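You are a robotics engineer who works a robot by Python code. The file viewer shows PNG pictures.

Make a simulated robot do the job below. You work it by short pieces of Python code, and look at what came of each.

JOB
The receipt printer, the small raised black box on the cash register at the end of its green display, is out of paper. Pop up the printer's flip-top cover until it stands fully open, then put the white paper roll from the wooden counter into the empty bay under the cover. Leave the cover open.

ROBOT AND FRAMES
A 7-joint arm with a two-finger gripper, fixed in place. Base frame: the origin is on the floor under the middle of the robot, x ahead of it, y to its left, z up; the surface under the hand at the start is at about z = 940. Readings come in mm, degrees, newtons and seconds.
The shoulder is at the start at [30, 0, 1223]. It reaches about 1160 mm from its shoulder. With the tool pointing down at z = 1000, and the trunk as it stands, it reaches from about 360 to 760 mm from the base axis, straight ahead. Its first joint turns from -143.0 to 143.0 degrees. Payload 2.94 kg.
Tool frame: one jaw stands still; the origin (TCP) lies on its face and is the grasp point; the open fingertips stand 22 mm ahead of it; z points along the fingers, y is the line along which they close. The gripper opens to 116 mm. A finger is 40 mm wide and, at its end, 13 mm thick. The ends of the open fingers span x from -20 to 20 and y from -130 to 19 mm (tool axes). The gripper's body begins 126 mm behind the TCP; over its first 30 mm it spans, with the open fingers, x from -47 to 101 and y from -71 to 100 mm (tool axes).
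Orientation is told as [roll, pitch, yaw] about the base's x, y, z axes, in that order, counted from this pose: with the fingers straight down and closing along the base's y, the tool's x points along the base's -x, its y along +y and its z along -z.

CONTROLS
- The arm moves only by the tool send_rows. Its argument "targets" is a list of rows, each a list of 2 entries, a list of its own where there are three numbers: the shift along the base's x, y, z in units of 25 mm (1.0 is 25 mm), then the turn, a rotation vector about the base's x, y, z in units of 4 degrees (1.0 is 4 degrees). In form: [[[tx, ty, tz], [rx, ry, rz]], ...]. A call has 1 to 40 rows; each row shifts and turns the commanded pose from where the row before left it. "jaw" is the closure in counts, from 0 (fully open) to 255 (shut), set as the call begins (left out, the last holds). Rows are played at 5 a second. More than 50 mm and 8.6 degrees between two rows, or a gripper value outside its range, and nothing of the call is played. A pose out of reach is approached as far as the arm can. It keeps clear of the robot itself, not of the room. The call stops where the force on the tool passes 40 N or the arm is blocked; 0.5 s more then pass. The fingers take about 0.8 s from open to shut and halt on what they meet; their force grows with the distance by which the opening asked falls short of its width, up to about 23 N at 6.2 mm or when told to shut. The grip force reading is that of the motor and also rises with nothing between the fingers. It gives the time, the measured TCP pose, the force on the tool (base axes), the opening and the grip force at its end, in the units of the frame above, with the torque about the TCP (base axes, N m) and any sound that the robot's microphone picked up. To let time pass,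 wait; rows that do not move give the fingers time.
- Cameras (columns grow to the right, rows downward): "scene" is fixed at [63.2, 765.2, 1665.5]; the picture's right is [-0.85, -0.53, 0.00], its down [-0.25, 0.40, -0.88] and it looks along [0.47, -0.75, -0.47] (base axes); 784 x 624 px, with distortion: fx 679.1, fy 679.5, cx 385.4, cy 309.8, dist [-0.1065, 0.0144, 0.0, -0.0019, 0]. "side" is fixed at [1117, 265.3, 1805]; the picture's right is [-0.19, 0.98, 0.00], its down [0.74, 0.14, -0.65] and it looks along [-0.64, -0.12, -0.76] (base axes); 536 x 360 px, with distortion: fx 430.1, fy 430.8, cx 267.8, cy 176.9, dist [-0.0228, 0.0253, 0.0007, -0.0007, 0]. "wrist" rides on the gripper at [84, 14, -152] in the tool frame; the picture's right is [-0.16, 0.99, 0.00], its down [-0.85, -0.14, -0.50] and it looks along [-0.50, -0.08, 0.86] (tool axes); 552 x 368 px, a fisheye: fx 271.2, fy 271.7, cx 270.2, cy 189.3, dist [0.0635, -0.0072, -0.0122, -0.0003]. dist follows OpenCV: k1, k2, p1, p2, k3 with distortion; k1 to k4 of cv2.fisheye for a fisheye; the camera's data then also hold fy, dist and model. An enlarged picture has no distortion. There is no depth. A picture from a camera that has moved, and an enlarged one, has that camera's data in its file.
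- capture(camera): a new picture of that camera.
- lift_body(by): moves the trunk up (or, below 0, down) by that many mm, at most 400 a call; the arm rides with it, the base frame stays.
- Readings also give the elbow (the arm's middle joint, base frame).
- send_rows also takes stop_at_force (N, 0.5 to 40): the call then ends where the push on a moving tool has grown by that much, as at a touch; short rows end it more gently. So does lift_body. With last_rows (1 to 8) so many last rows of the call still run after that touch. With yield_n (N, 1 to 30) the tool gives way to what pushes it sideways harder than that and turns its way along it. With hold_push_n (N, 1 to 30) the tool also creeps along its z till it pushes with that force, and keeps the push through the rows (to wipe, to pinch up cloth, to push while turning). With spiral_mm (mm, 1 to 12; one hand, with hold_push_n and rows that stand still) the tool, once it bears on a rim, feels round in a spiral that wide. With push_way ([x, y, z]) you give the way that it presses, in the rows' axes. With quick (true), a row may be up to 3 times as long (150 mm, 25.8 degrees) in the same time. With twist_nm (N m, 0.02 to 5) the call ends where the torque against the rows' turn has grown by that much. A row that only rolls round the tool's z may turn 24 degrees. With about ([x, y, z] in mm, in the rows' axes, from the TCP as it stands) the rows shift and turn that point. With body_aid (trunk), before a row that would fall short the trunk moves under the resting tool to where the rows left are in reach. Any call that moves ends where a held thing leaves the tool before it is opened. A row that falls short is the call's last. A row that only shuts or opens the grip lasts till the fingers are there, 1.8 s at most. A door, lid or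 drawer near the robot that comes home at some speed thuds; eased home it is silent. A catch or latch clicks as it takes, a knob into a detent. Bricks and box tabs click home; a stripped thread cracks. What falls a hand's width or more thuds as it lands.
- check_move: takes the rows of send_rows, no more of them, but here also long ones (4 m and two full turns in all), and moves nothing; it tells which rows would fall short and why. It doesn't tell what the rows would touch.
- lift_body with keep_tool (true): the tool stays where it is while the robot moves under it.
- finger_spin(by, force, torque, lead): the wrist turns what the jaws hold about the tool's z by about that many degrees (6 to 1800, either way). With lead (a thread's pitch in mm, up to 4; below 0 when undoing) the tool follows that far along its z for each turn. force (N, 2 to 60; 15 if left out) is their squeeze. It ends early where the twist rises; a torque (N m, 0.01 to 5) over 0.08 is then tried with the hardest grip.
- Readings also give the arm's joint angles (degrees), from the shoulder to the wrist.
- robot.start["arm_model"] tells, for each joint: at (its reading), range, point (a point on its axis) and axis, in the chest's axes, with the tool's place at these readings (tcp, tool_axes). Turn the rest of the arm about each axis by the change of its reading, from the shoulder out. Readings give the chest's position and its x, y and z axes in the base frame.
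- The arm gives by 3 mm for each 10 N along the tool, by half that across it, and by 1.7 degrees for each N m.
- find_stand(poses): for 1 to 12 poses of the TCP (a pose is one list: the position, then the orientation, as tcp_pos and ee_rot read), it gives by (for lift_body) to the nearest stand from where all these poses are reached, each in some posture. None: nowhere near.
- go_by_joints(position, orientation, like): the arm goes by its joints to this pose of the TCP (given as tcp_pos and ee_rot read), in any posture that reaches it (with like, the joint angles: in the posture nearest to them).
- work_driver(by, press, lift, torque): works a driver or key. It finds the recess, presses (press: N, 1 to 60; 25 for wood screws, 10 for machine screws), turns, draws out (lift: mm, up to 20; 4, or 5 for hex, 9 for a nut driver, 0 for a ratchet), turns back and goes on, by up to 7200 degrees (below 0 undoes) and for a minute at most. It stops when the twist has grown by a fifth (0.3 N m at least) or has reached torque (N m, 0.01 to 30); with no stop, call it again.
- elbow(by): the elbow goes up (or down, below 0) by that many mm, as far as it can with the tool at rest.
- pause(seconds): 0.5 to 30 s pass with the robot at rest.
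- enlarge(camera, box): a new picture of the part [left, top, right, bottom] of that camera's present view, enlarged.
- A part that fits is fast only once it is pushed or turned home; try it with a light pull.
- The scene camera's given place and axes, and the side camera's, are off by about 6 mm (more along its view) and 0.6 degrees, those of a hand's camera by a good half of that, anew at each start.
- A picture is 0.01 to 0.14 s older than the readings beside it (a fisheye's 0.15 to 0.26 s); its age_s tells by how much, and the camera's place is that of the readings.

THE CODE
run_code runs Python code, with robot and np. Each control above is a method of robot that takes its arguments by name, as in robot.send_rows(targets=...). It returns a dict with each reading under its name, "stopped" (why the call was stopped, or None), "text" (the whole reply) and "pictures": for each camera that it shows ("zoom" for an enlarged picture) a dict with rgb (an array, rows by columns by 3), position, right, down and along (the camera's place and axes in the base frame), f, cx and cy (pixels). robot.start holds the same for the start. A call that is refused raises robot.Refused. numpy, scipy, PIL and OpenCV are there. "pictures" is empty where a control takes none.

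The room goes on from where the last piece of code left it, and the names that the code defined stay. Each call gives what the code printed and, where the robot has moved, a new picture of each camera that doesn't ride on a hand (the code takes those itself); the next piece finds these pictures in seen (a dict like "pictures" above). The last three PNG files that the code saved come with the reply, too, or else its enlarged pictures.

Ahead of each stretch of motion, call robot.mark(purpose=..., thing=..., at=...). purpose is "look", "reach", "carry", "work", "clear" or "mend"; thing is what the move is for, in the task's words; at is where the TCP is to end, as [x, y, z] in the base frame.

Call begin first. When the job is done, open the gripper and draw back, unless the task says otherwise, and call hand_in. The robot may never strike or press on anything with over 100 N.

Request:
begin()

```text
The code runs in /workdir/runs/start0.
t: 0.0
tcp_pos: [500.2, 102.5, 1416.9]
ee_rot: [0.0, 0.1, 0.0]
contact_force: [-0.6, 0.6, 0.1]
ft_torque: [0.0, -0.01, -0.01]
grip_width: 116.1
grasp_force: 0.1
joint angles: [-6.6, 6.8, -3.6, 15.7, 6.8, 32.1, 9.9]
elbow: [275.4, 66.2, 1754.3]
trunk travel left (down, up): [-401.0, 89.0]
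chest position: [1.8, 0.1, 1307.4]
chest axes: [[1.0, 0.0004, -0.0015], [-0.0004, 1.0, -0.0004], [0.0015, 0.0004, 1.0]]
at 0 s; pictures: scene, side
```

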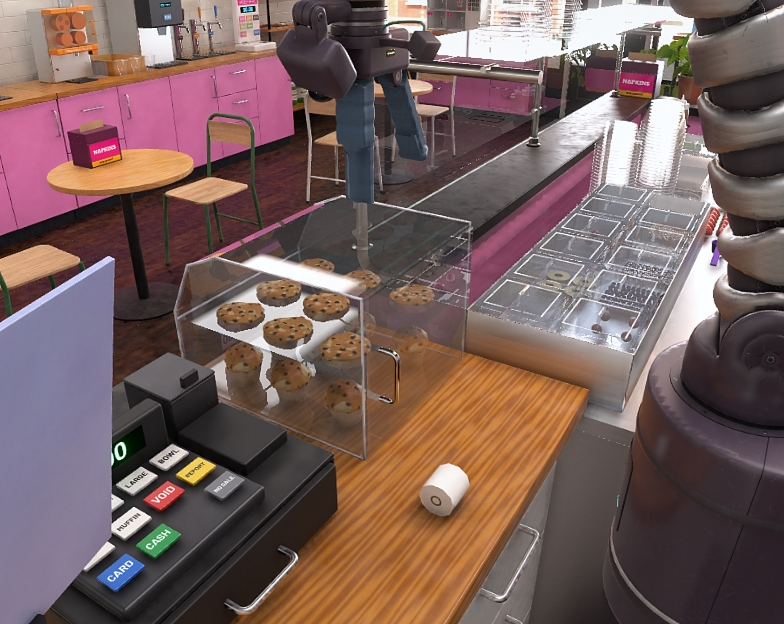

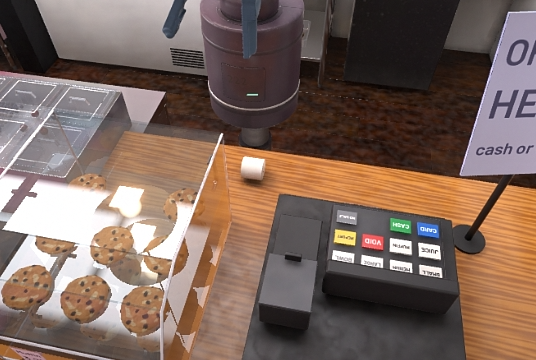

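```python
from PIL import Image
import cv2
print(robot.start.keys())
print(robot.start['arm_model'])
for k,v in robot.start['pictures'].items():
    print(k,{a:b for a,b in v.items() if a!='rgb'})
z1=robot.enlarge(camera='scene',box=[110,330,310,490])
z2=robot.enlarge(camera='side',box=[230,200,370,340])
z3=robot.capture(camera='wrist')
print(z1['text']);print(z3['text'])
Image.fromarray(z1['pictures']['zoom']['rgb']).save('a.png')
Image.fromarray(z2['pictures']['zoom']['rgb']).save('b.png')
Image.fromarray(z3['pictures']['wrist']['rgb']).save('c.png')
```

```text
dict_keys(['stopped', 'text', 't', 'tcp_pos', 'ee_rot', 'contact_force', 'ft_torque', 'grip_width', 'grasp_force', 'joint angles', 'elbow', 'trunk travel left (down, up)', 'chest position', 'chest axes', 'pictures', 'arm_model'])
{'at': [-6.6, 6.81, -3.62, 15.75, 6.83, 32.12, 9.88], 'range': [[-141.0, 141.0], [-24.0, 37.0], [-36.0, 36.0], [-17.0, 37.0], [-164.0, 164.0], [-39.0, 39.0], [-172.0, 172.0]], 'point': [[28.2, -0.4, -84.0], [51.8, 2.3, 135.0], [98.3, 12.0, 262.8], [273.5, 62.5, 448.2], [340.2, 74.1, 455.9], [496.2, 101.3, 375.6], [496.3, 101.4, 315.6]], 'axis': [[0.0015, 0.0004, -1.0], [-0.3448, 2.9801, 0.0005], [1.8629, 0.2157, -0.6949], [-0.6303, 3.9217, -0.4725], [0.9788, 0.1709, 0.1128], [-0.516, 2.9553, -0.0001], [0.002, 0.0003, -1.0]], 'slides': [False, False, False, False, False, False, False], 'tcp': [496.8, 101.4, 112.6], 'tool_axes': [[-1.0, -0.0004, -0.002], [-0.0004, 1.0, 0.0003], [0.002, 0.0003, -1.0]]}
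scene {'position': array([  63.2,  765.2, 1665.5]), 'right': array([-0.8468, -0.5319,  0.    ]), 'down': array([-0.2519,  0.401 , -0.8808]), 'along': array([ 0.4685, -0.7458, -0.4735]), 'f': 679.1, 'cx': 385.4, 'cy': 309.8, 'fy': 679.5, 'dist': array([-0.1065,  0.0144,  0.    , -0.0019,  0.    ]), 'model': 'radial', 'age_s': 0.096}
wrist {'position': array([ 417.2,  116.8, 1566.8]), 'right': array([ 0.1654,  0.9862, -0.0014]), 'down': array([ 0.8529, -0.1423,  0.5022]), 'along': array([ 0.4951, -0.0843, -0.8647]), 'f': 271.2, 'cx': 270.2, 'cy': 189.3, 'fy': 271.7, 'dist': array([ 0.0635, -0.0072, -0.0122, -0.0003]), 'model': 'fisheye', 'age_s': 0.204}
side {'position': array([1117. ,  265.3, 1805. ]), 'right': array([-0.1869,  0.9824,  0.    ]), 'down': array([ 0.7433,  0.1414, -0.6539]), 'along': array([-0.6423, -0.1222, -0.7566]), 'f': 430.1, 'cx': 267.8, 'cy': 176.9, 'fy': 430.8, 'dist': array([-0.0228,  0.0253,  0.0007, -0.0007,  0.    ]), 'model': 'radial', 'age_s': 0.099}
3.80 times; it has an f, cx and cy of its own
taken
at 0 s; pictures: a.png, b.png, c.png
```

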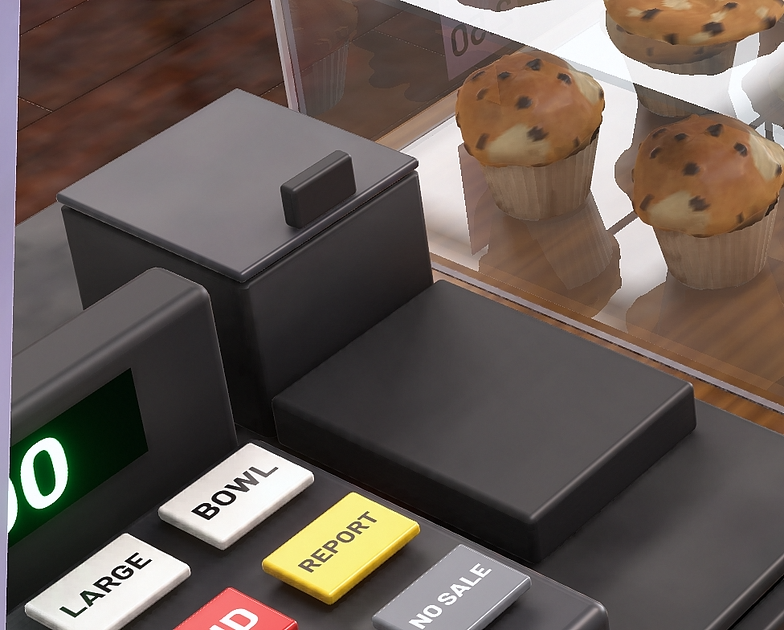

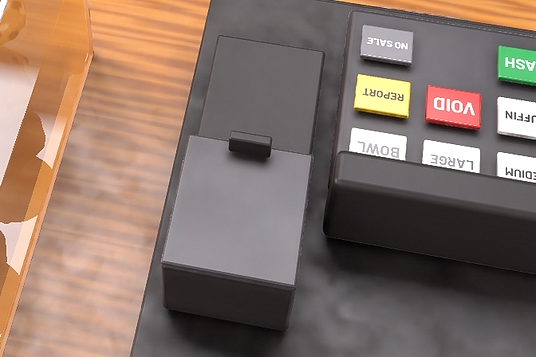

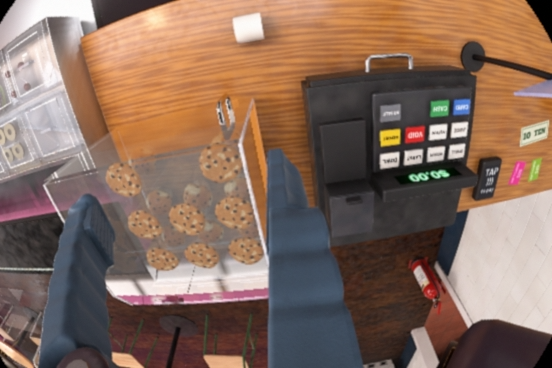

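```python
from scipy.spatial.transform import Rotation as Rot
np.set_printoptions(precision=2,suppress=True)
def ray(c,u,v):
    m=c.get('model'); fx=c['f']; fy=c.get('fy',fx)
    K=np.array([[fx,0,c['cx']],[0,fy,c['cy']],[0,0,1.]])
    p=np.array([[[u,v]]],float)
    if m=='fisheye': x,y=cv2.fisheye.undistortPoints(p,K,np.array(c['dist'],float)).ravel()
    elif m=='radial': x,y=cv2.undistortPoints(p,K,np.array(c['dist'],float)).ravel()
    else: x,y=(u-c['cx'])/fx,(v-c['cy'])/fy
    d=x*np.array(c['right'])+y*np.array(c['down'])+np.array(c['along'])
    return np.array(c['position'],float),d/np.linalg.norm(d)
def proj(c,P):
    P=np.atleast_2d(np.array(P,float))-c['position']
    Q=np.stack([P@c['right'],P@c['down'],P@c['along']],1)
    m=c.get('model'); fx=c['f']; fy=c.get('fy',fx)
    K=np.array([[fx,0,c['cx']],[0,fy,c['cy']],[0,0,1.]])
    if m=='fisheye': return cv2.fisheye.projectPoints(Q[None],np.zeros(3),np.zeros(3),K,np.array(c['dist'],float))[0].reshape(-1,2)
    d=np.array(c['dist'],float) if m=='radial' else np.zeros(5)
    return cv2.projectPoints(Q,np.zeros(3),np.zeros(3),K,d)[0].reshape(-1,2)
def tri(*obs):
    A=np.zeros((3,3));b=np.zeros(3);rs=[]
    for c,u,v in obs:
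        o,d=ray(c,u,v);M=np.eye(3)-np.outer(d,d);A+=M;b+=M@o;rs.append((o,M))
    P=np.linalg.solve(A,b)
    return P,np.array([np.linalg.norm(M@(P-o)) for o,M in rs])
def onz(c,u,v,z):
    o,d=ray(c,u,v);return o+d*(z-o[2])/d[2]
def zoom(cam,box,name):
    c=robot.enlarge(camera=cam,box=box)['pictures']['zoom'];Image.fromarray(c['rgb']).save(name);return c
S1=z1['pictures']['zoom'];D1=z2['pictures']['zoom']
print({a:b for a,b in S1.items() if a!='rgb'})
S2=zoom('scene',[115,340,245,444],'a.png')
D2=zoom('side',[240,245,340,335],'b.png')
W2=zoom('wrist',[295,160,405,250],'c.png')
print(S2['rgb'].shape,D2['rgb'].shape,W2['rgb'].shape)
for n,s,d in [('near-right(-y)',(418,161),(189,136)),('near +y',(243,277),(311,156)),('far +y',(57,196),(295,286)),('far -y',(237,89),(162,261))]:
    print(n,tri((S1,*s),(D1,*d)))
```

```text
{'position': array([  63.2,  765.2, 1665.5]), 'right': array([-0.85, -0.53,  0.  ]), 'down': array([-0.25,  0.4 , -0.88]), 'along': array([ 0.47, -0.75, -0.47]), 'f': 2581.5, 'cx': 1070.9, 'cy': -74.4, 'age_s': 0.096}
(630, 784, 3) (357, 536, 3) (552, 552, 3)
near-right(-y) (array([ 716.09,  193.52, 1117.35]), array([2.4, 2.4]))
near +y (array([ 715.39,  281.4 , 1116.87]), array([2.27, 2.27]))
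far +y (array([ 813.27,  282.63, 1117.31]), array([2.94, 2.94]))
far -y (array([ 813.49,  194.43, 1118.5 ]), array([3.29, 3.29]))
at 0 s; pictures: a.png, b.png, c.png
```

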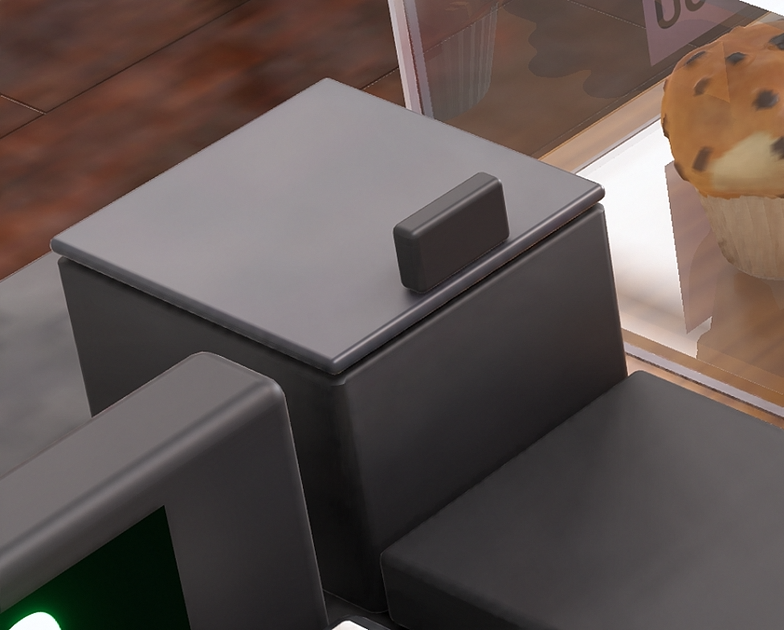

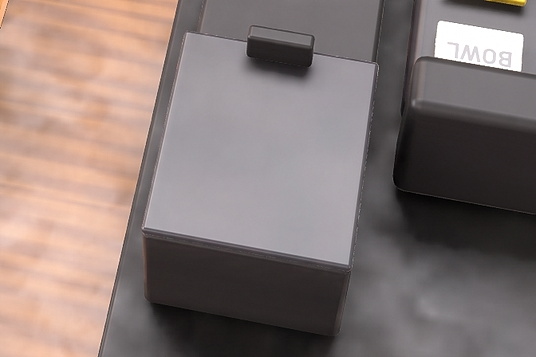

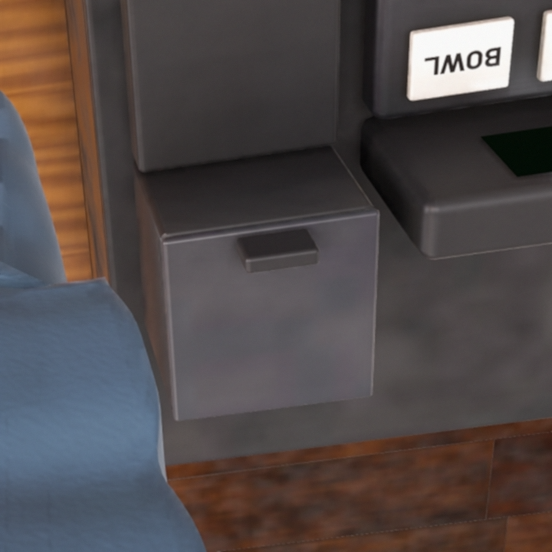

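```python
print({a:b for a,b in W2.items() if a!='rgb'})
pts={'n-':((604,188),(186,33),(163,238)),'n+':((337,364),(378,64),(379,211)),'f+':((51,241),(351,266),(372,397)),'f-':((328,78),(143,229),(175,419)),
'tab far top +':((394,225),(313,46),(318,261)),'tab far top -':((484,172),(248,37),(247,271)),'tab near top +':((410,235),(314,36),(317,251)),'tab near top -':((501,181),(250,26),(246,260))}
for n,(s,d,w) in pts.items():
    print(n,tri((S2,*s),(D2,*d),(W2,*w)),tri((S2,*s),(D2,*d))[0],tri((S2,*s),(W2,*w))[0],tri((D2,*d),(W2,*w))[0])
print('tab near bottom +',tri((S2,417,293),(W2,306,228)),'-',tri((S2,509,238),(W2,237,237)))
S3=zoom('scene',[385,440,505,536],'a.png')
D3=zoom('side',[208,138,298,198],'b.png')
W3=zoom('wrist',[210,0,290,70],'c.png')
```

```text
{'position': array([ 417.2,  116.8, 1566.8]), 'right': array([ 0.17,  0.99, -0.  ]), 'down': array([ 0.85, -0.14,  0.5 ]), 'along': array([ 0.5 , -0.08, -0.86]), 'f': 1228.0, 'cx': -112.7, 'cy': 197.6, 'age_s': 0.204}
n- (array([ 716.08,  191.06, 1115.81]), array([4.05, 2.42, 3.87])) [ 715.96  193.73 1117.75] [ 721.57  189.14 1110.12] [ 714.18  189.35 1116.38]
n+ (array([ 715.65,  280.73, 1116.97]), array([2.33, 1.78, 2.17])) [ 714.99  282.16 1117.81] [ 719.11  280.22 1113.46] [ 714.77  279.47 1118.14]
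f+ (array([ 815.05,  280.9 , 1118.03]), array([3.97, 3.02, 3.49])) [ 813.16  282.87 1117.88] [ 822.6   280.3  1111.75] [ 813.93  278.65 1121.67]
f- (array([ 815.19,  191.24, 1117.38]), array([4.63, 3.14, 4.29])) [ 813.87  194.11 1118.29] [ 824.64  188.71 1109.35] [ 813.38  189.14 1119.97]
tab far top + (array([ 723.9 ,  250.54, 1136.09]), array([3.3 , 2.37, 3.13])) [ 723.22  252.64 1137.42] [ 728.86  249.49 1131.25] [ 722.49  248.9  1137.29]
tab far top - (array([ 724.37,  221.3 , 1135.2 ]), array([3.46, 2.46, 3.13])) [ 723.61  223.46 1136.3 ] [ 729.79  219.98 1129.87] [ 722.98  219.65 1136.82]
tab near top + (array([ 718.73,  250.35, 1135.5 ]), array([3.51, 2.65, 3.28])) [ 717.75  252.57 1136.64] [ 724.2   249.26 1130.1 ] [ 717.38  248.55 1137.31]
tab near top - (array([ 718.65,  221.23, 1134.88]), array([3.62, 2.67, 3.32])) [ 717.67  223.52 1135.89] [ 724.44  219.79 1129.1 ] [ 717.29  219.48 1136.88]
tab near bottom + (array([ 723.83,  249.83, 1113.32]), array([1.87, 1.87])) - (array([ 723.76,  220.25, 1112.53]), array([1.58, 1.58]))
at 0 s; pictures: a.png, b.png, c.png
```

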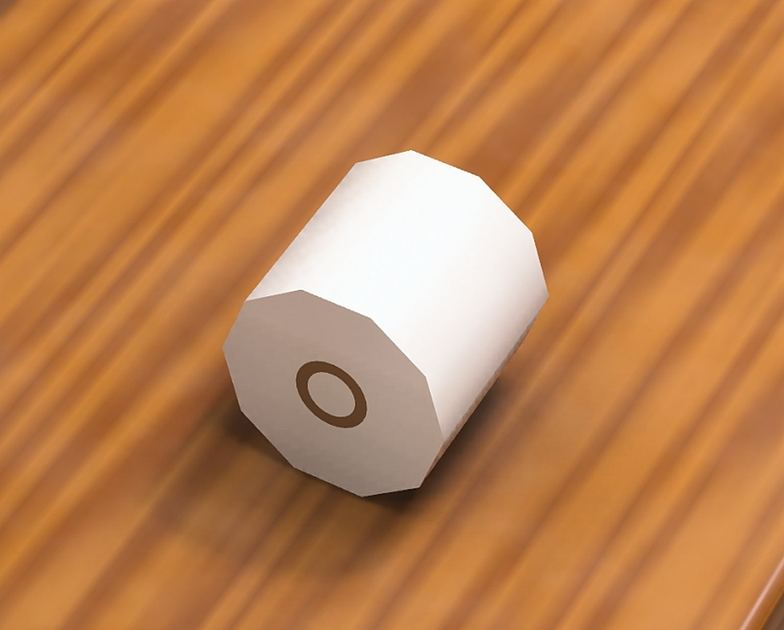

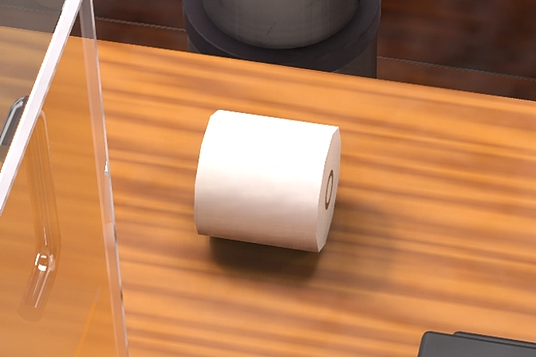

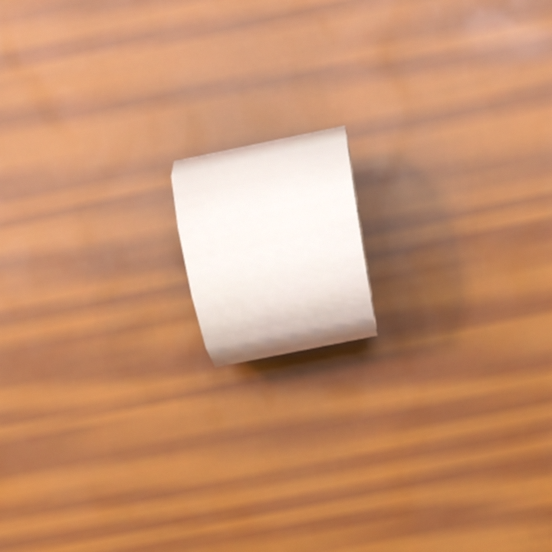

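```python
print('core',tri((S3,331.5,394),(D3,329.5,190)))
print('core3',tri((S3,331.5,394),(D3,329.5,190),(W3,363,232)))
for uv in [(173,161),(345,126),(377,335),(217,366)]:
    print(onz(W3,*uv,968))
def ony(c,u,v,y):
    o,d=ray(c,u,v);return o+d*(y-o[1])/d[1]
def onx(c,u,v,x):
    o,d=ray(c,u,v);return o+d*(x-o[0])/d[0]
y0=tri((S3,331.5,394),(D3,329.5,190))[0][1]
for uv in [(301,290),(370,317),(426,377),(443,443),(420,487),(362,496),(294,467),(241,410),(223,348),(246,301)]:
    print(ony(S3,*uv,y0))
S4=zoom('scene',[260,0,480,220],'a.png')
D4=zoom('side',[140,0,290,100],'b.png')
W4=zoom('wrist',[280,50,490,260],'c.png')
```

```text
core (array([384.84, 114.78, 966.77]), array([0.97, 0.97]))
core3 (array([381.19, 111.19, 964.16]), array([5.56, 2.27, 6.91]))
[348.05  50.87 968.  ]
[348.26 106.06 968.  ]
[404.96 106.04 968.  ]
[404.84  51.84 968.  ]
[394.37 114.78 991.94]
[377.1  114.78 992.61]
[362.74 114.78 982.29]
[357.66 114.78 965.39]
[362.55 114.78 949.54]
[376.73 114.78 939.18]
[394.23 114.78 938.75]
[408.38 114.78 948.86]
[413.55 114.78 965.1 ]
[408.07 114.78 981.93]
at 0 s; pictures: a.png, b.png, c.png
```

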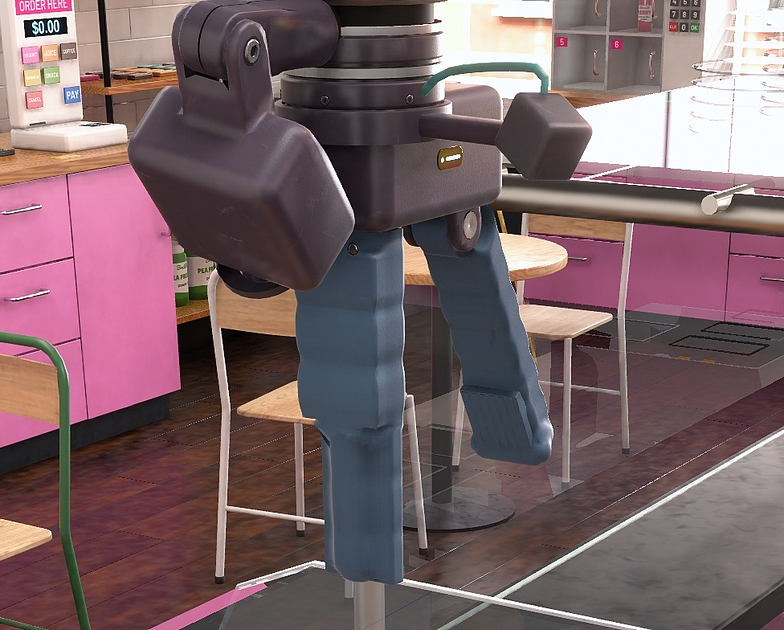

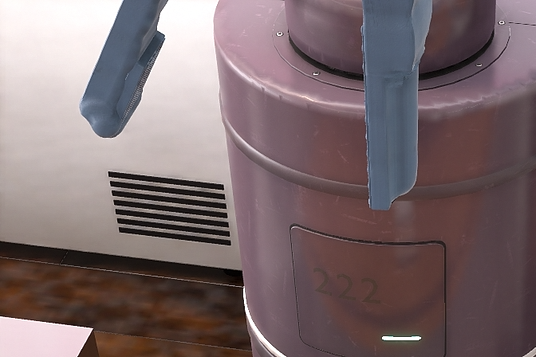

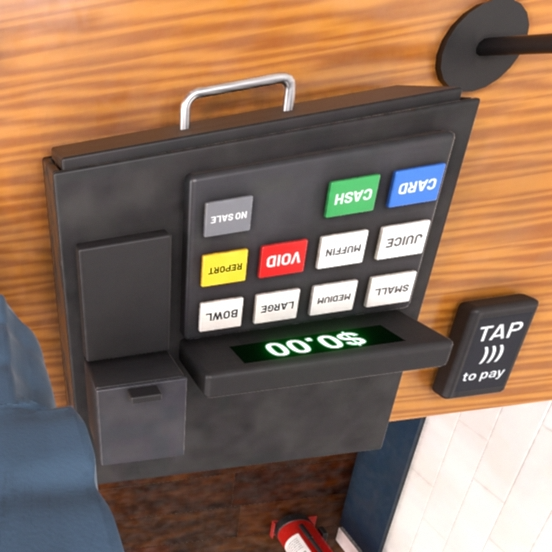

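```python
S0=robot.start['pictures']['scene'];D0=robot.start['pictures']['side'];W0=robot.start['pictures']['wrist']
print('display top far -y',tri((S2,197,353),(D2,415,72),(W2,428,258)))
print('display top near -y',tri((S2,281,385),(D2,420,57),(W2,428,208)))
print('plate near +y',tri((S1,533,521),(D1,324,51)),'near -y',tri((S1,692,384),(D1,217,36)))
print('NO SALE',tri((S1,455,598),(D1,387,43),(W4,228,217)),'BOWL',tri((S1,237,490),(D1,379,148),(W4,221,316)))
print('case top near +y',tri((S0,362,297),(D0,222,133)),'case bottom near',tri((S0,366,458),(D0,229,222)))
print('box bottom far +',onx(D2,338,336,813),'far -',onx(D2,146,300,813))
for p in [[720,251,1135,0,-60,0],[720,251,1135,0,-45,0],[720,251,1140,0,0,0],[765,265,1095,0,0,0],[765,265,1095,0,-10,0],[765,265,1190,0,0,0],[841,251,1220,0,0,0],[841,251,1220,0,20,0],[841,251,1220,0,40,0],[860,251,1215,0,0,0],[860,251,1215,0,20,0],[380,112,970,0,0,0],[380,112,970,0,-10,0]]:
    r=robot.find_stand(poses=[p]);print(p,r['text'])
```

```text
display top far -y (array([ 730.41,  299.59, 1131.42]), array([8.76, 6.9 , 5.82]))
display top near -y (array([ 712.73,  298.77, 1123.61]), array([2.43, 2.06, 2.47]))
plate near +y (array([ 584.74,  281.24, 1063.85]), array([1.48, 1.48])) near -y (array([ 586.64,  192.75, 1063.67]), array([2.12, 2.12]))
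NO SALE (array([ 572.62,  329.52, 1071.48]), array([1.93, 0.78, 1.79])) BOWL (array([ 674.11,  330.  , 1072.72]), array([2.32, 2.03, 2.44]))
case top near +y (array([ 539.49,   66.53, 1232.77]), array([1.51, 1.51])) case bottom near (array([541.59,  60.3 , 936.36]), array([1.56, 1.56]))
box bottom far + [ 813.    280.27 1044.74] far - [ 813.    191.8  1045.07]
[720, 251, 1135, 0, -60, 0] by: 0.0
[720, 251, 1135, 0, -45, 0] by: 0.0
[720, 251, 1140, 0, 0, 0] by: None
[765, 265, 1095, 0, 0, 0] by: None
[765, 265, 1095, 0, -10, 0] by: 0.0
[765, 265, 1190, 0, 0, 0] by: None
[841, 251, 1220, 0, 0, 0] by: None
[841, 251, 1220, 0, 20, 0] by: None
[841, 251, 1220, 0, 40, 0] by: None
[860, 251, 1215, 0, 0, 0] by: None
[860, 251, 1215, 0, 20, 0] by: None
[380, 112, 970, 0, 0, 0] by: 0.0
[380, 112, 970, 0, -10, 0] by: 0.0
at 0 s; pictures: scene, side
```

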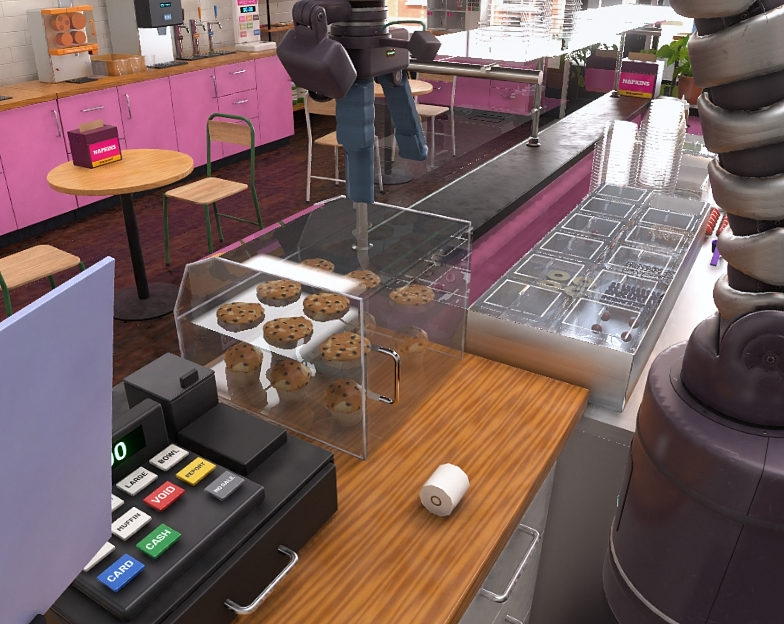

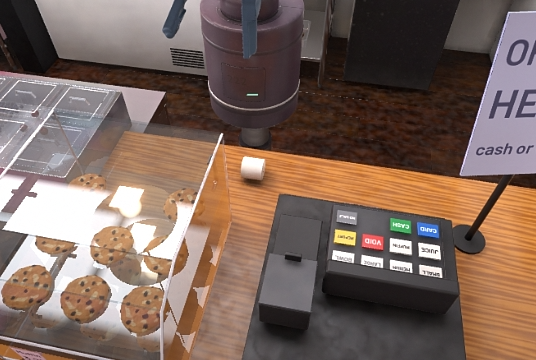

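```python
R0=np.diag([-1.,1,-1])
def Rm(rpy): return Rot.from_euler('xyz',rpy,degrees=True)
cmd_p=np.array(robot.start['tcp_pos'],float); cmd_R=Rm(robot.start['ee_rot'])
def chk(p,rpy):
    row=[list((np.array(p)-cmd_p)/25),list(np.degrees((Rm(rpy)*cmd_R.inv()).as_rotvec())/4)]
    return robot.check_move(targets=[row])
r=chk([841,251,1220],[0,-20,0]);print(r)
for P in [[720,251,1135],[745,251,1185],[780,251,1210],[841,251,1215],[865,251,1205],[765,265,1085],[765,265,1170],[745,265,1170]]:
    print(P,[(a,robot.find_stand(poses=[P+[0,a,0]]).get('by')) for a in (-5,-10,-15,-20,-25,-30,-35,-40,-50,-70,-90)])
```

```text
{'stopped': None, 'text': "would fall short: row 1 (row 1: the arm can't take that pose from this posture; short by 60.0 mm and 3.0 degrees; no clear posture reaches the last pose from here; it does with the tool turned by [10.0, -11.0, 4.0] degrees about the base axes; with body_aid the robot looks for a place from which the rows are in reach)", 'would fall short': "row 1 (row 1: the arm can't take that pose from this posture; short by 60.0 mm and 3.0 degrees; no clear posture reaches the last pose from here; it does with the tool turned by [10.0, -11.0, 4.0] degrees about the base axes; with body_aid the robot looks for a place from which the rows are in reach)", 'pictures': {}}
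[720, 251, 1135] [(-5, 0.0), (-10, 0.0), (-15, 0.0), (-20, 0.0), (-25, 0.0), (-30, 0.0), (-35, 0.0), (-40, 0.0), (-50, 0.0), (-70, 0.0), (-90, 0.0)]
[745, 251, 1185] [(-5, None), (-10, 0.0), (-15, 0.0), (-20, 0.0), (-25, 0.0), (-30, 0.0), (-35, 0.0), (-40, 0.0), (-50, 0.0), (-70, 0.0), (-90, 0.0)]
[780, 251, 1210] [(-5, None), (-10, None), (-15, 0.0), (-20, 0.0), (-25, 0.0), (-30, 0.0), (-35, 0.0), (-40, 0.0), (-50, 0.0), (-70, 0.0), (-90, 0.0)]
[841, 251, 1215] [(-5, None), (-10, None), (-15, None), (-20, None), (-25, None), (-30, 0.0), (-35, 0.0), (-40, 0.0), (-50, 0.0), (-70, 0.0), (-90, 0.0)]
[865, 251, 1205] [(-5, None), (-10, None), (-15, None), (-20, None), (-25, None), (-30, None), (-35, 0.0), (-40, 0.0), (-50, 0.0), (-70, 0.0), (-90, 0.0)]
[765, 265, 1085] [(-5, None), (-10, 0.0), (-15, 0.0), (-20, 0.0), (-25, 0.0), (-30, 0.0), (-35, 0.0), (-40, 0.0), (-50, 0.0), (-70, 0.0), (-90, 0.0)]
[765, 265, 1170] [(-5, None), (-10, None), (-15, 0.0), (-20, 0.0), (-25, 0.0), (-30, 0.0), (-35, 0.0), (-40, 0.0), (-50, 0.0), (-70, 0.0), (-90, 0.0)]
[745, 265, 1170] [(-5, None), (-10, 0.0), (-15, 0.0), (-20, 0.0), (-25, 0.0), (-30, 0.0), (-35, 0.0), (-40, 0.0), (-50, 0.0), (-70, 0.0), (-90, 0.0)]
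at 0 s; pictures: scene, side
```

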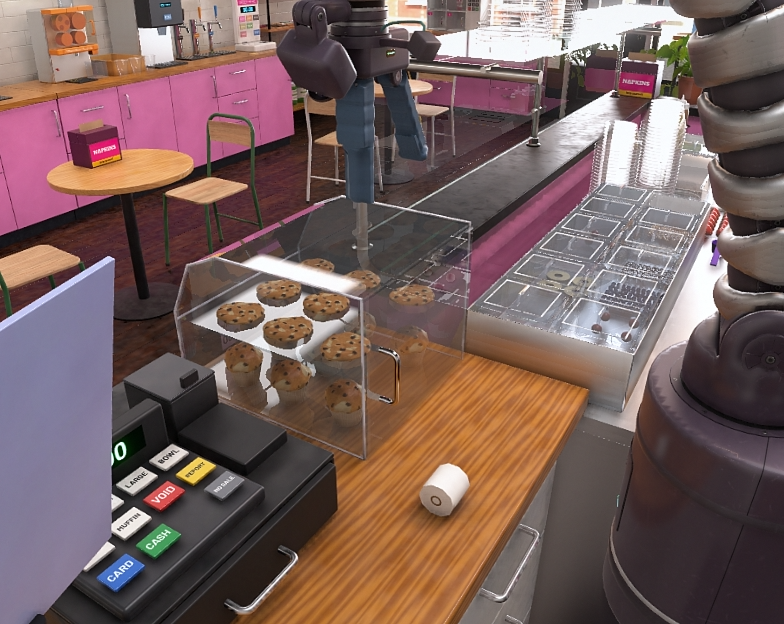

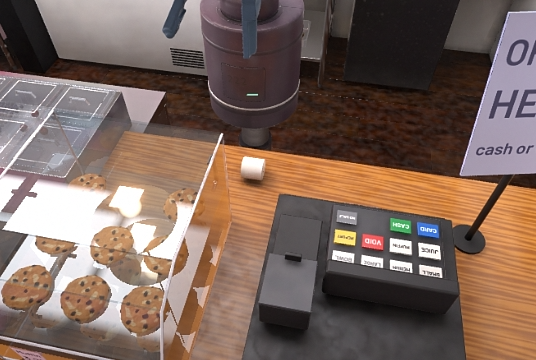

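```python
def rows_from(poses):
    rows=[];p=cmd_p.copy();R=cmd_R
    for q,Q in poses:
        rows.append([[float(a) for a in (q-p)/25],[float(a) for a in np.degrees((Q*R.inv()).as_rotvec())/4]]);p=q;R=Q
    return rows
def ease(n): 
    t=np.arange(1,n+1)/n; return 0.5-0.5*np.cos(np.pi*t)
def line(p,rpy,n):
    p=np.array(p,float);rv=(Rm(rpy)*cmd_R.inv()).as_rotvec()
    return [(cmd_p+(p-cmd_p)*s,Rot.from_rotvec(rv*s)*cmd_R) for s in ease(n)]
def play(poses,**kw):
    global cmd_p,cmd_R,last
    r=robot.send_rows(targets=rows_from(poses),**kw);last=r
    if r['stopped']: cmd_p=np.array(r['tcp_pos'],float);cmd_R=Rm(r['ee_rot'])
    else: cmd_p,cmd_R=poses[-1][0].copy(),poses[-1][1]
    print(r['text']);return r
ps=line([668,258,1166],[0,-62,0],15)
c=robot.check_move(targets=rows_from(ps));print(c['text'])
if not c.get('would fall short') or 'none' in str(c.get('would fall short')).lower()[:6]:
    robot.mark(purpose='reach',thing="tab of the printer's flip-top cover",at=[712,251,1142])
    play(ps,jaw=135)
    W5=robot.capture(camera='wrist')['pictures']['wrist'];Image.fromarray(W5['rgb']).save('c.png')
    S5=zoom('scene',[115,315,275,443],'a.png')
    D5=zoom('side',[225,200,360,335],'b.png')
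```

```text
every row is in reach
t: 4.3
tcp_pos: [668.0, 257.2, 1167.2]
ee_rot: [-0.1, -61.9, -0.1]
contact_force: [0.9, -1.4, 0.6]
ft_torque: [0.04, 0.0, 0.05]
grip_width: 55.1
grasp_force: 0.1
joint angles: [-19.2, 13.9, -34.3, 28.1, 59.6, -6.7, 23.7]
elbow: [237.4, 281.6, 1469.8]
joints allow a turn about the tool's z of: [220.0, -200.0]
trunk travel left (down, up): [-401.0, 89.0]
chest position: [1.8, 1.3, 1304.1]
chest axes: [[1.0, 0.0, -0.0015], [0.0, 1.0, -0.0013], [0.0015, 0.0013, 1.0]]
at 4 s; pictures: scene, side, c.png, a.png, b.png
```

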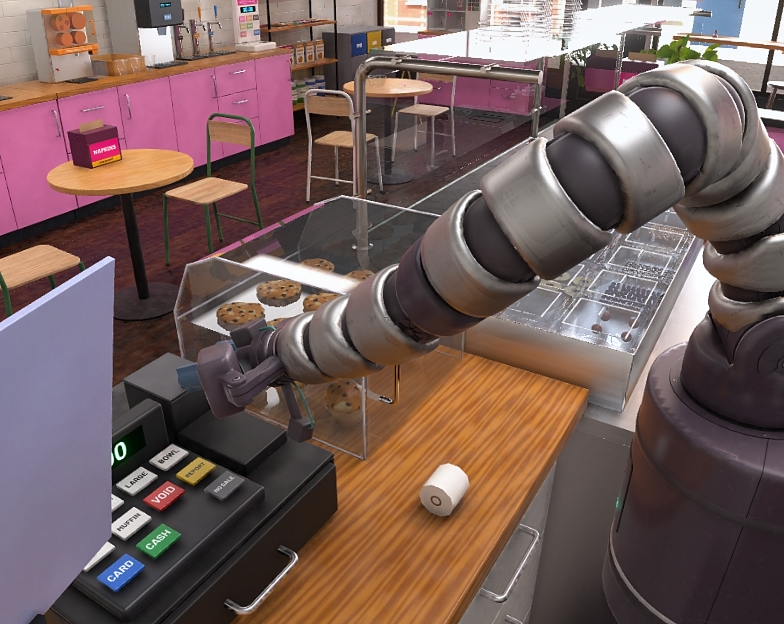

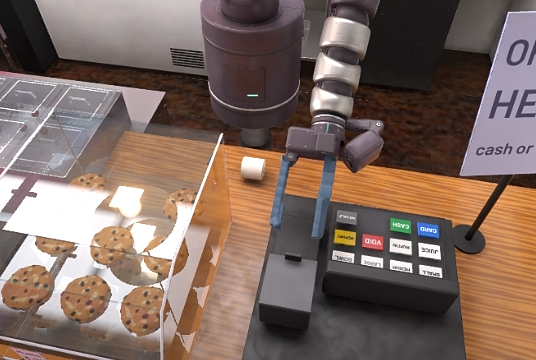

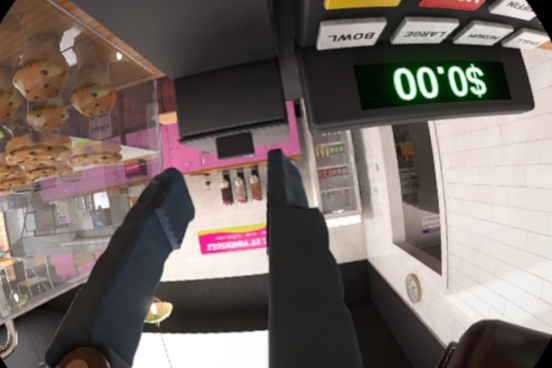

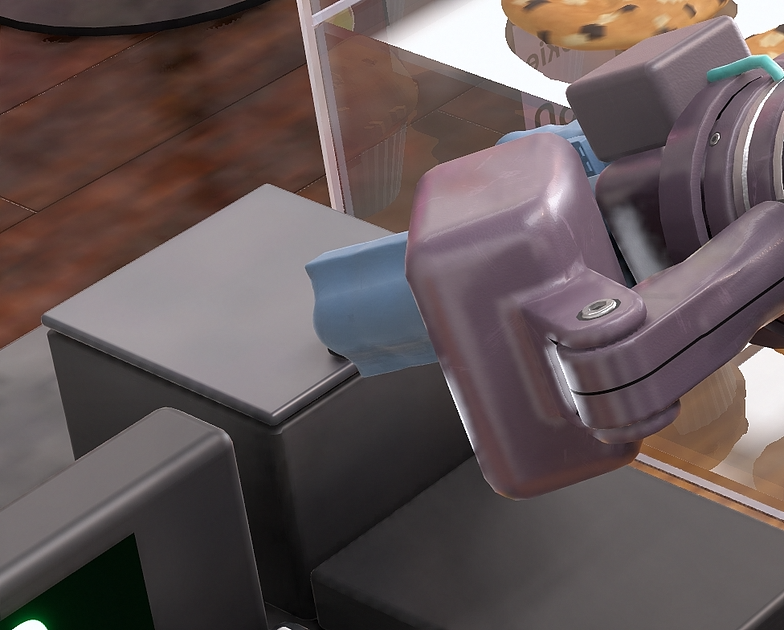

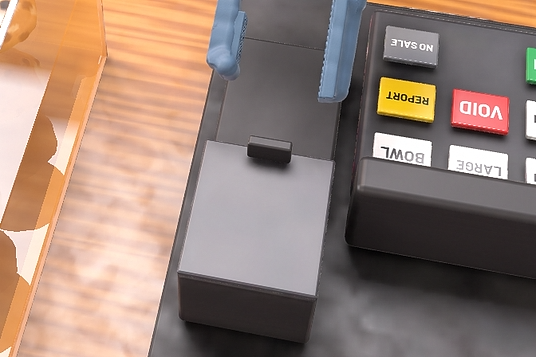

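```python
def gam(c,name,g=0.6):
    Image.fromarray((255*(c['rgb']/255.)**g).astype(np.uint8)).save(name)
W6=zoom('wrist',[160,75,320,225],'a.png');gam(W6,'a.png')
D6=zoom('side',[255,195,345,270],'b.png')
D7=zoom('side',[250,105,400,250],'c.png')
def tool2base(r,q): return np.array(r['tcp_pos'])+Rm(r['ee_rot']).apply(np.array(q,float)@R0)
def base2tool(r,P): return Rm(r['ee_rot']).inv().apply(np.array(P)-np.array(r['tcp_pos']))@R0
r1=last
for q in [(0,0,0),(0,0,22),(15,0,22),(-15,0,22),(0,13,22)]:
    P=tool2base(r1,q);print(q,proj(W6,P),proj(D6,P),proj(S5,P),'| start',proj(S4,tool2base(robot.start,q)),proj(D4,tool2base(robot.start,q)))
print(proj(W6,[[718.7,250.4,1135.5],[718.7,221.2,1135],[716,191,1116],[715.6,280.7,1117]]))
```

```text
(0, 0, 0) [[385.93 405.05]] [[315.81 131.8 ]] [[440.15 277.58]] | start [[394.33 517.72]] [[360.04 139.97]]
(0, 0, 22) [[385.81 356.97]] [[307.15 189.73]] [[395.54 287.89]] | start [[394.91 566.26]] [[362.27 181.43]]
(15, 0, 22) [[374.37 295.66]] [[307.05 193.51]] [[419.56 334.29]] | start [[423.65 572.18]] [[369.31 164.11]]
(-15, 0, 22) [[396.41 413.74]] [[307.25 185.8 ]] [[371.37 241.19]] | start [[366.66 560.44]] [[355.03 199.22]]
(0, 13, 22) [[443.01 348.32]] [[341.72 195.33]] [[360.9  309.83]] | start [[378.56 574.53]] [[388.99 184.33]]
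[[358.18 282.96]
 [249.39 298.29]
 [124.82 243.49]
 [463.3  190.75]]
at 4 s; pictures: a.png, b.png, c.png
```

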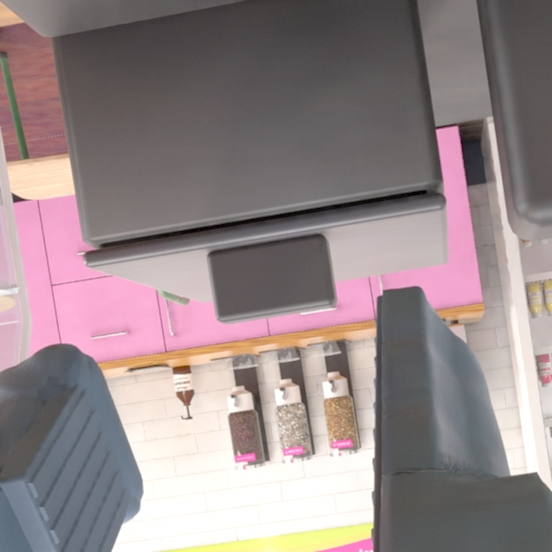

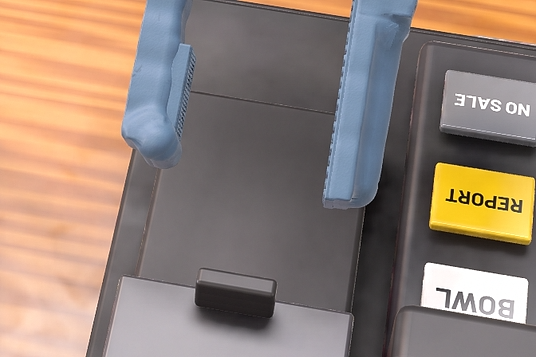

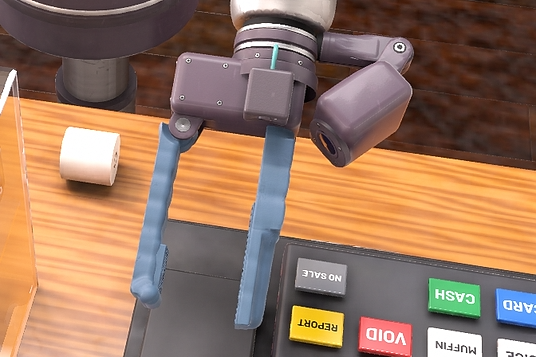

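```python
from scipy.optimize import least_squares
# (picture, camera, readings)
def tag(c,cam,r=None): c['cam']=cam;c['r']=r;return c
for c in (S0,S1,S2,S3,S4,S5): tag(c,'scene')
for c in (D0,D1,D2,D3,D4,D5,D6,D7): tag(c,'side')
for c in (W0,W2,W3,W4): tag(c,'wrist',robot.start)
for c in (W5,W6): tag(c,'wrist',r1)
def corr(c,x):
    i={'scene':0,'side':6,'wrist':12}[c['cam']];t=x[i:i+3];w=np.radians(x[i+3:i+6])
    if c['cam']=='wrist': Q=Rm(c['r']['ee_rot']);t=Q.apply(t);w=Q.apply(w)
    Q=Rot.from_rotvec(w);d=dict(c);d['position']=c['position']+t
    for k in('right','down','along'): d[k]=Q.apply(np.array(c[k]))
    return d
OBS={n:[(S2,*s),(D2,*d),(W2,*w)] for n,(s,d,w) in pts.items()}
OBS['n-'].append((W6,85,265));OBS['n+'].append((W6,446,208));OBS['f+'].append((W6,447,263))
OBS['tab near top +'].append((W6,338,307));OBS['tab near top -'].append((W6,217,322))
OBS['core']=[(S3,331.5,394),(D3,329.5,190),(W3,363,232)]
OBS['nosale']=[(S1,455,598),(D1,387,43),(W4,228,217)]
OBS['bowl']=[(S1,237,490),(D1,379,148),(W4,221,316),(W5,353,36)]
OBS['plate n+']=[(S1,533,521),(D1,324,51),(W4,171,235)]
OBS['plate n-']=[(S1,692,384),(D1,217,36),(W4,76,249)]
FO=[(W6,r1,1,0,380,290),(D6,r1,-1,0,323,197),(D6,r1,1,0,323,207),(D4,robot.start,-1,0,370,208),(S4,robot.start,1,0,403,580),(S4,robot.start,-1,1,326,572),(S5,r1,-1,1,305,266),(S5,r1,1,1,360,376)]
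def BA():
    global X,PT
    names=list(OBS)
    x0=np.concatenate([np.zeros(18),[15,6]]+[tri(*OBS[n])[0] for n in names])
    def res(x):
        o=[x[0:3]/5,x[3:6]/.45,x[6:9]/5,x[9:12]/.45,x[12:15]/2.5,x[15:18]/.25]
        for j,n in enumerate(names):
            P=x[20+3*j:23+3*j]
            for c,u,v in OBS[n]:
                s=np.linalg.norm(P-c['position'])/c['f']
                o.append((proj(corr(c,x),P)[0]-[u,v])*s/0.8)
        for c,r,a,b,u,v in FO:
            P=tool2base(r,(a*x[18],b*x[19],22));s=np.linalg.norm(P-c['position'])/c['f']
            o.append((proj(corr(c,x),P)[0]-[u,v])*s/0.8)
        return np.concatenate(o)
    s=least_squares(res,x0,loss='soft_l1');X=s.x
    print(X[:18].reshape(3,6),X[18:20],'rms',np.sqrt(np.mean(s.fun**2)),s.fun[-2*len(FO):])
    PT={n:X[20+3*j:23+3*j] for j,n in enumerate(names)}
    for n in PT: print(n,PT[n])
BA()
C=lambda c:corr(c,X)
for uv in [(173,161),(345,126),(377,335),(217,366)]: print(onz(C(W3),*uv,967))
print('pivot',base2tool(r1,onz(C(D7),182,127,1245)))
print('moving pad tip',base2tool(r1,tri((C(W6),103,378),(C(D6),178,140))[0]), 'pad rear',base2tool(r1,tri((C(W6),143,487),(C(D6),191,45))[0]))
```

```text
[[-0.76 -1.92  1.68 -0.03 -0.08 -0.7 ]
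 [-4.52 -6.88 -0.17  0.14  0.02  0.21]
 [ 1.21 -2.31 -9.54  0.2  -0.11  0.13]] [17.5   8.56] rms 0.6793092393526802 [-0.5   1.05  0.66  0.82  0.19  0.12 -0.81  0.22  0.19  0.09 -0.06  0.06
 -0.58  0.04  0.48 -0.26]
n- [ 710.13  184.93 1119.33]
n+ [ 709.89  273.91 1120.27]
f+ [ 808.4   274.02 1120.73]
f- [ 808.37  185.28 1120.06]
tab far top + [ 717.98  243.9  1138.86]
tab far top - [ 718.34  214.99 1137.96]
tab near top + [ 712.79  243.96 1138.76]
tab near top - [ 712.61  214.77 1138.  ]
core [379.06 106.33 965.59]
nosale [ 569.08  322.33 1074.74]
bowl [ 668.86  323.11 1075.62]
plate n+ [ 580.37  273.28 1065.7 ]
plate n- [ 580.88  183.68 1063.71]
[351.55  51.41 967.  ]
[351.61 105.78 967.  ]
[407.48 105.88 967.  ]
[407.49  52.48 967.  ]
pivot [ -28.3   -59.43 -112.07]
moving pad tip [ 14.48 -57.07   6.95] pad rear [  4.85 -50.96 -24.98]
at 4 s; pictures: none, as the robot has not moved
```

```python
ps=line([713,249,1145],[0,-74,0],8)
c=robot.check_move(targets=rows_from(ps));print(c['text'])
if c['text'].startswith('every'):
    robot.mark(purpose='reach',thing="tab of the printer's flip-top cover",at=[713,245,1145])
    r2=play(ps,stop_at_force=6)
    W7=tag(zoom('wrist',[190,100,320,220],'a.png'),'wrist',r2);gam(W7,'a.png')
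    S7=tag(zoom('scene',[115,320,245,424],'b.png'),'scene')
    D8=tag(zoom('side',[250,225,340,285],'c.png'),'side')
```

```text
every row is in reach
t: 7.2
tcp_pos: [712.2, 249.5, 1146.6]
ee_rot: [-0.2, -74.0, 0.2]
contact_force: [0.1, -0.1, 0.6]
ft_torque: [0.0, 0.0, 0.0]
grip_width: 55.1
grasp_force: 0.0
joint angles: [-17.9, 19.0, -27.8, 27.1, 63.8, -16.3, 10.5]
elbow: [298.2, 277.1, 1426.0]
joints allow a turn about the tool's z of: [210.0, -180.0]
trunk travel left (down, up): [-401.0, 89.0]
chest position: [2.3, 1.2, 1308.1]
chest axes: [[1.0, 0.0, -0.0017], [0.0, 1.0, -0.0012], [0.0017, 0.0012, 1.0]]
at 7 s; pictures: scene, side, a.png, b.png, c.png
```

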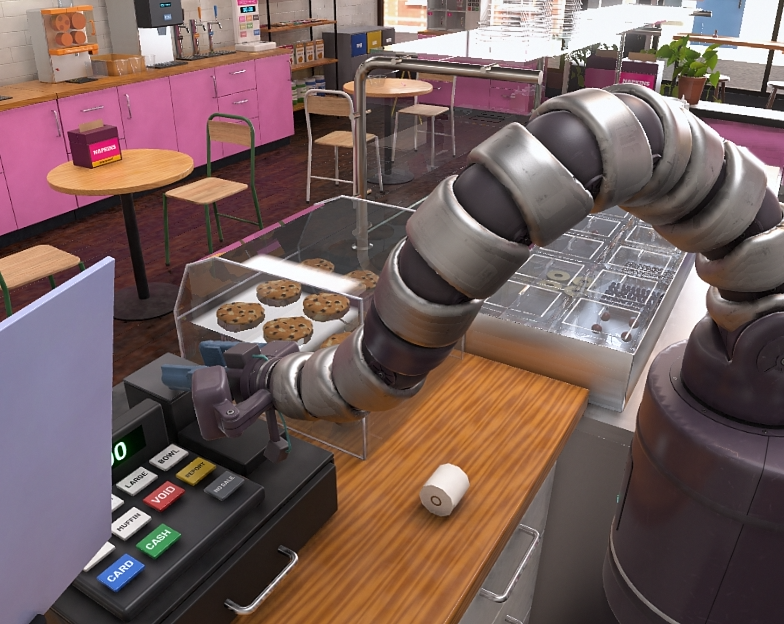

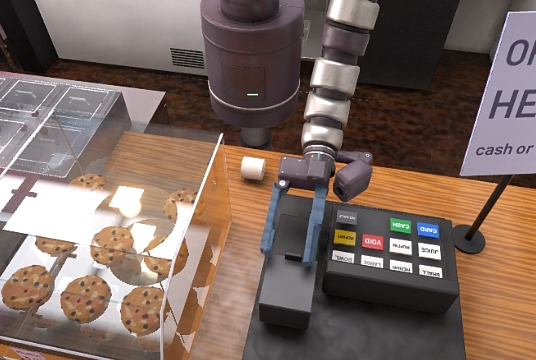

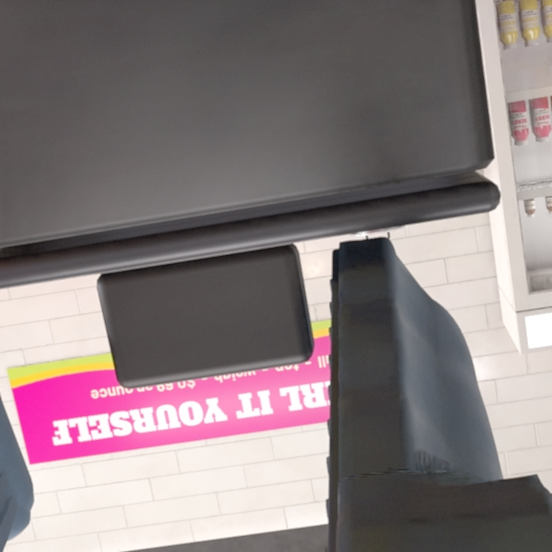

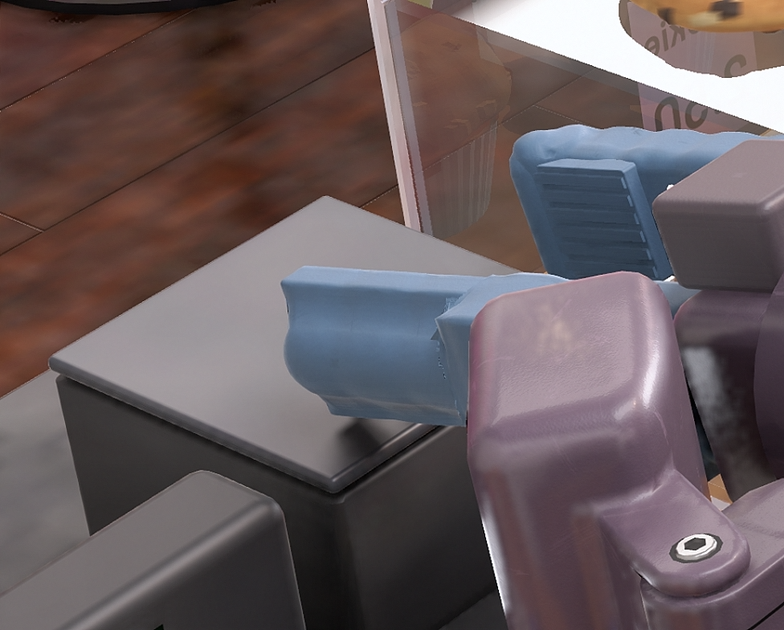

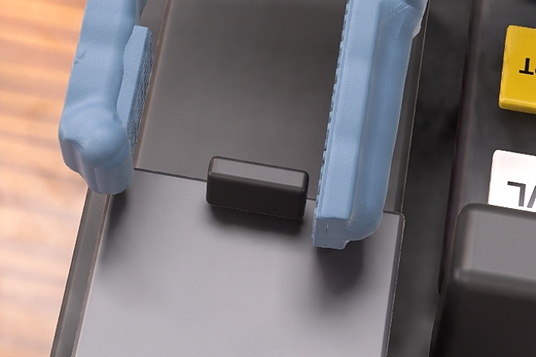

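```python
OBS['n+'].append((W7,499,207));OBS['tab near top +'].append((W7,314,361));OBS['tab near top -'].append((W7,119,387))
FO+= [(W7,r2,1,0,335,243),(D8,r2,-1,0,314,216),(D8,r2,1,0,313,246),(S7,r2,-1,1,281,281),(S7,r2,1,1,331,415),(S7,r2,-1,0,303,266)]
BA()
for n,o in {'top-tip':((S7,536,172),(D8,127,130)),'top-rear':((S7,622,175),(D8,148,29))}.items():
    P,e=tri(*[(C(c),u,v) for c,u,v in o]);print(n,base2tool(r2,P),e)
for n in PT: print(n,base2tool(r2,PT[n]))
def on_tool(c,r,u,v,ax,val):
    o,d=ray(C(c),u,v);a=base2tool(r,o);b=base2tool(r,o+d)-a;return a+b*(val-a[ax])/b[ax]
for w in (13,15,17):
    print(w,[on_tool(W6,r1,*uv,0,s*w) for uv,s in [((80,377),1),((24,480),1),((143,487),-1)]])
W8=tag(zoom('wrist',[120,130,290,270],'a.png'),'wrist',r2);gam(W8,'a.png')
```

```text
[[-1.2  -2.    2.35  0.03 -0.11 -0.7 ]
 [-3.75 -7.2  -0.22  0.19  0.06  0.21]
 [ 1.83 -3.03 -9.16  0.32 -0.04  0.12]] [17.73  8.23] rms 0.7095383941516621 [-0.17  0.04  0.3   0.52 -0.22 -0.11 -0.87  0.24  0.29  0.18 -0.17 -0.03
  0.01 -0.31  1.37 -0.16 -0.71  0.73  1.48  0.41  0.7   0.15 -0.84  0.37
 -0.31 -0.3   0.67 -0.04]
n- [ 710.23  185.15 1119.5 ]
n+ [ 710.22  274.25 1120.27]
f+ [ 808.7   274.24 1120.96]
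f- [ 808.62  185.55 1120.08]
tab far top + [ 718.23  244.17 1138.96]
tab far top - [ 718.58  215.25 1138.04]
tab near top + [ 713.09  244.29 1138.73]
tab near top - [ 712.87  215.02 1138.05]
core [378.98 106.89 965.6 ]
nosale [ 569.22  322.79 1074.97]
bowl [ 669.1   323.43 1075.79]
plate n+ [ 580.5   273.71 1065.86]
plate n- [ 581.    184.08 1063.76]
top-tip [-13.84 -58.65   5.32] [0.23 0.23]
top-rear [-14.02 -58.22 -26.17] [0.03 0.03]
n- [ 26.66 -64.32   5.58]
n+ [25.83 24.77  5.35]
f+ [-1.98 24.75 99.83]
f- [ -1.02 -63.94 100.  ]
tab far top + [ 5.69 -5.33  7.9 ]
tab far top - [  6.51 -34.24   8.49]
tab near top + [ 7.32 -5.2   3.03]
tab near top - [  8.07 -34.48   3.01]
core [ 265.98 -142.39 -270.4 ]
nosale [ 108.2    73.38 -117.71]
bowl [ 79.87  74.01 -21.92]
plate n+ [ 113.89   24.31 -104.35]
plate n- [ 115.86  -65.32 -103.27]
13 [array([ 13.  , -62.59,  12.57]), array([ 13.  , -60.51, -24.85]), array([-13.  , -56.57,   8.84])]
15 [array([ 15.  , -60.49,   8.13]), array([ 15.  , -58.47, -28.22]), array([-15.  , -57.98,  12.  ])]
17 [array([ 17.  , -58.38,   3.69]), array([ 17.  , -56.42, -31.59]), array([-17.  , -59.39,  15.16])]
at 7 s; pictures: a.png
```

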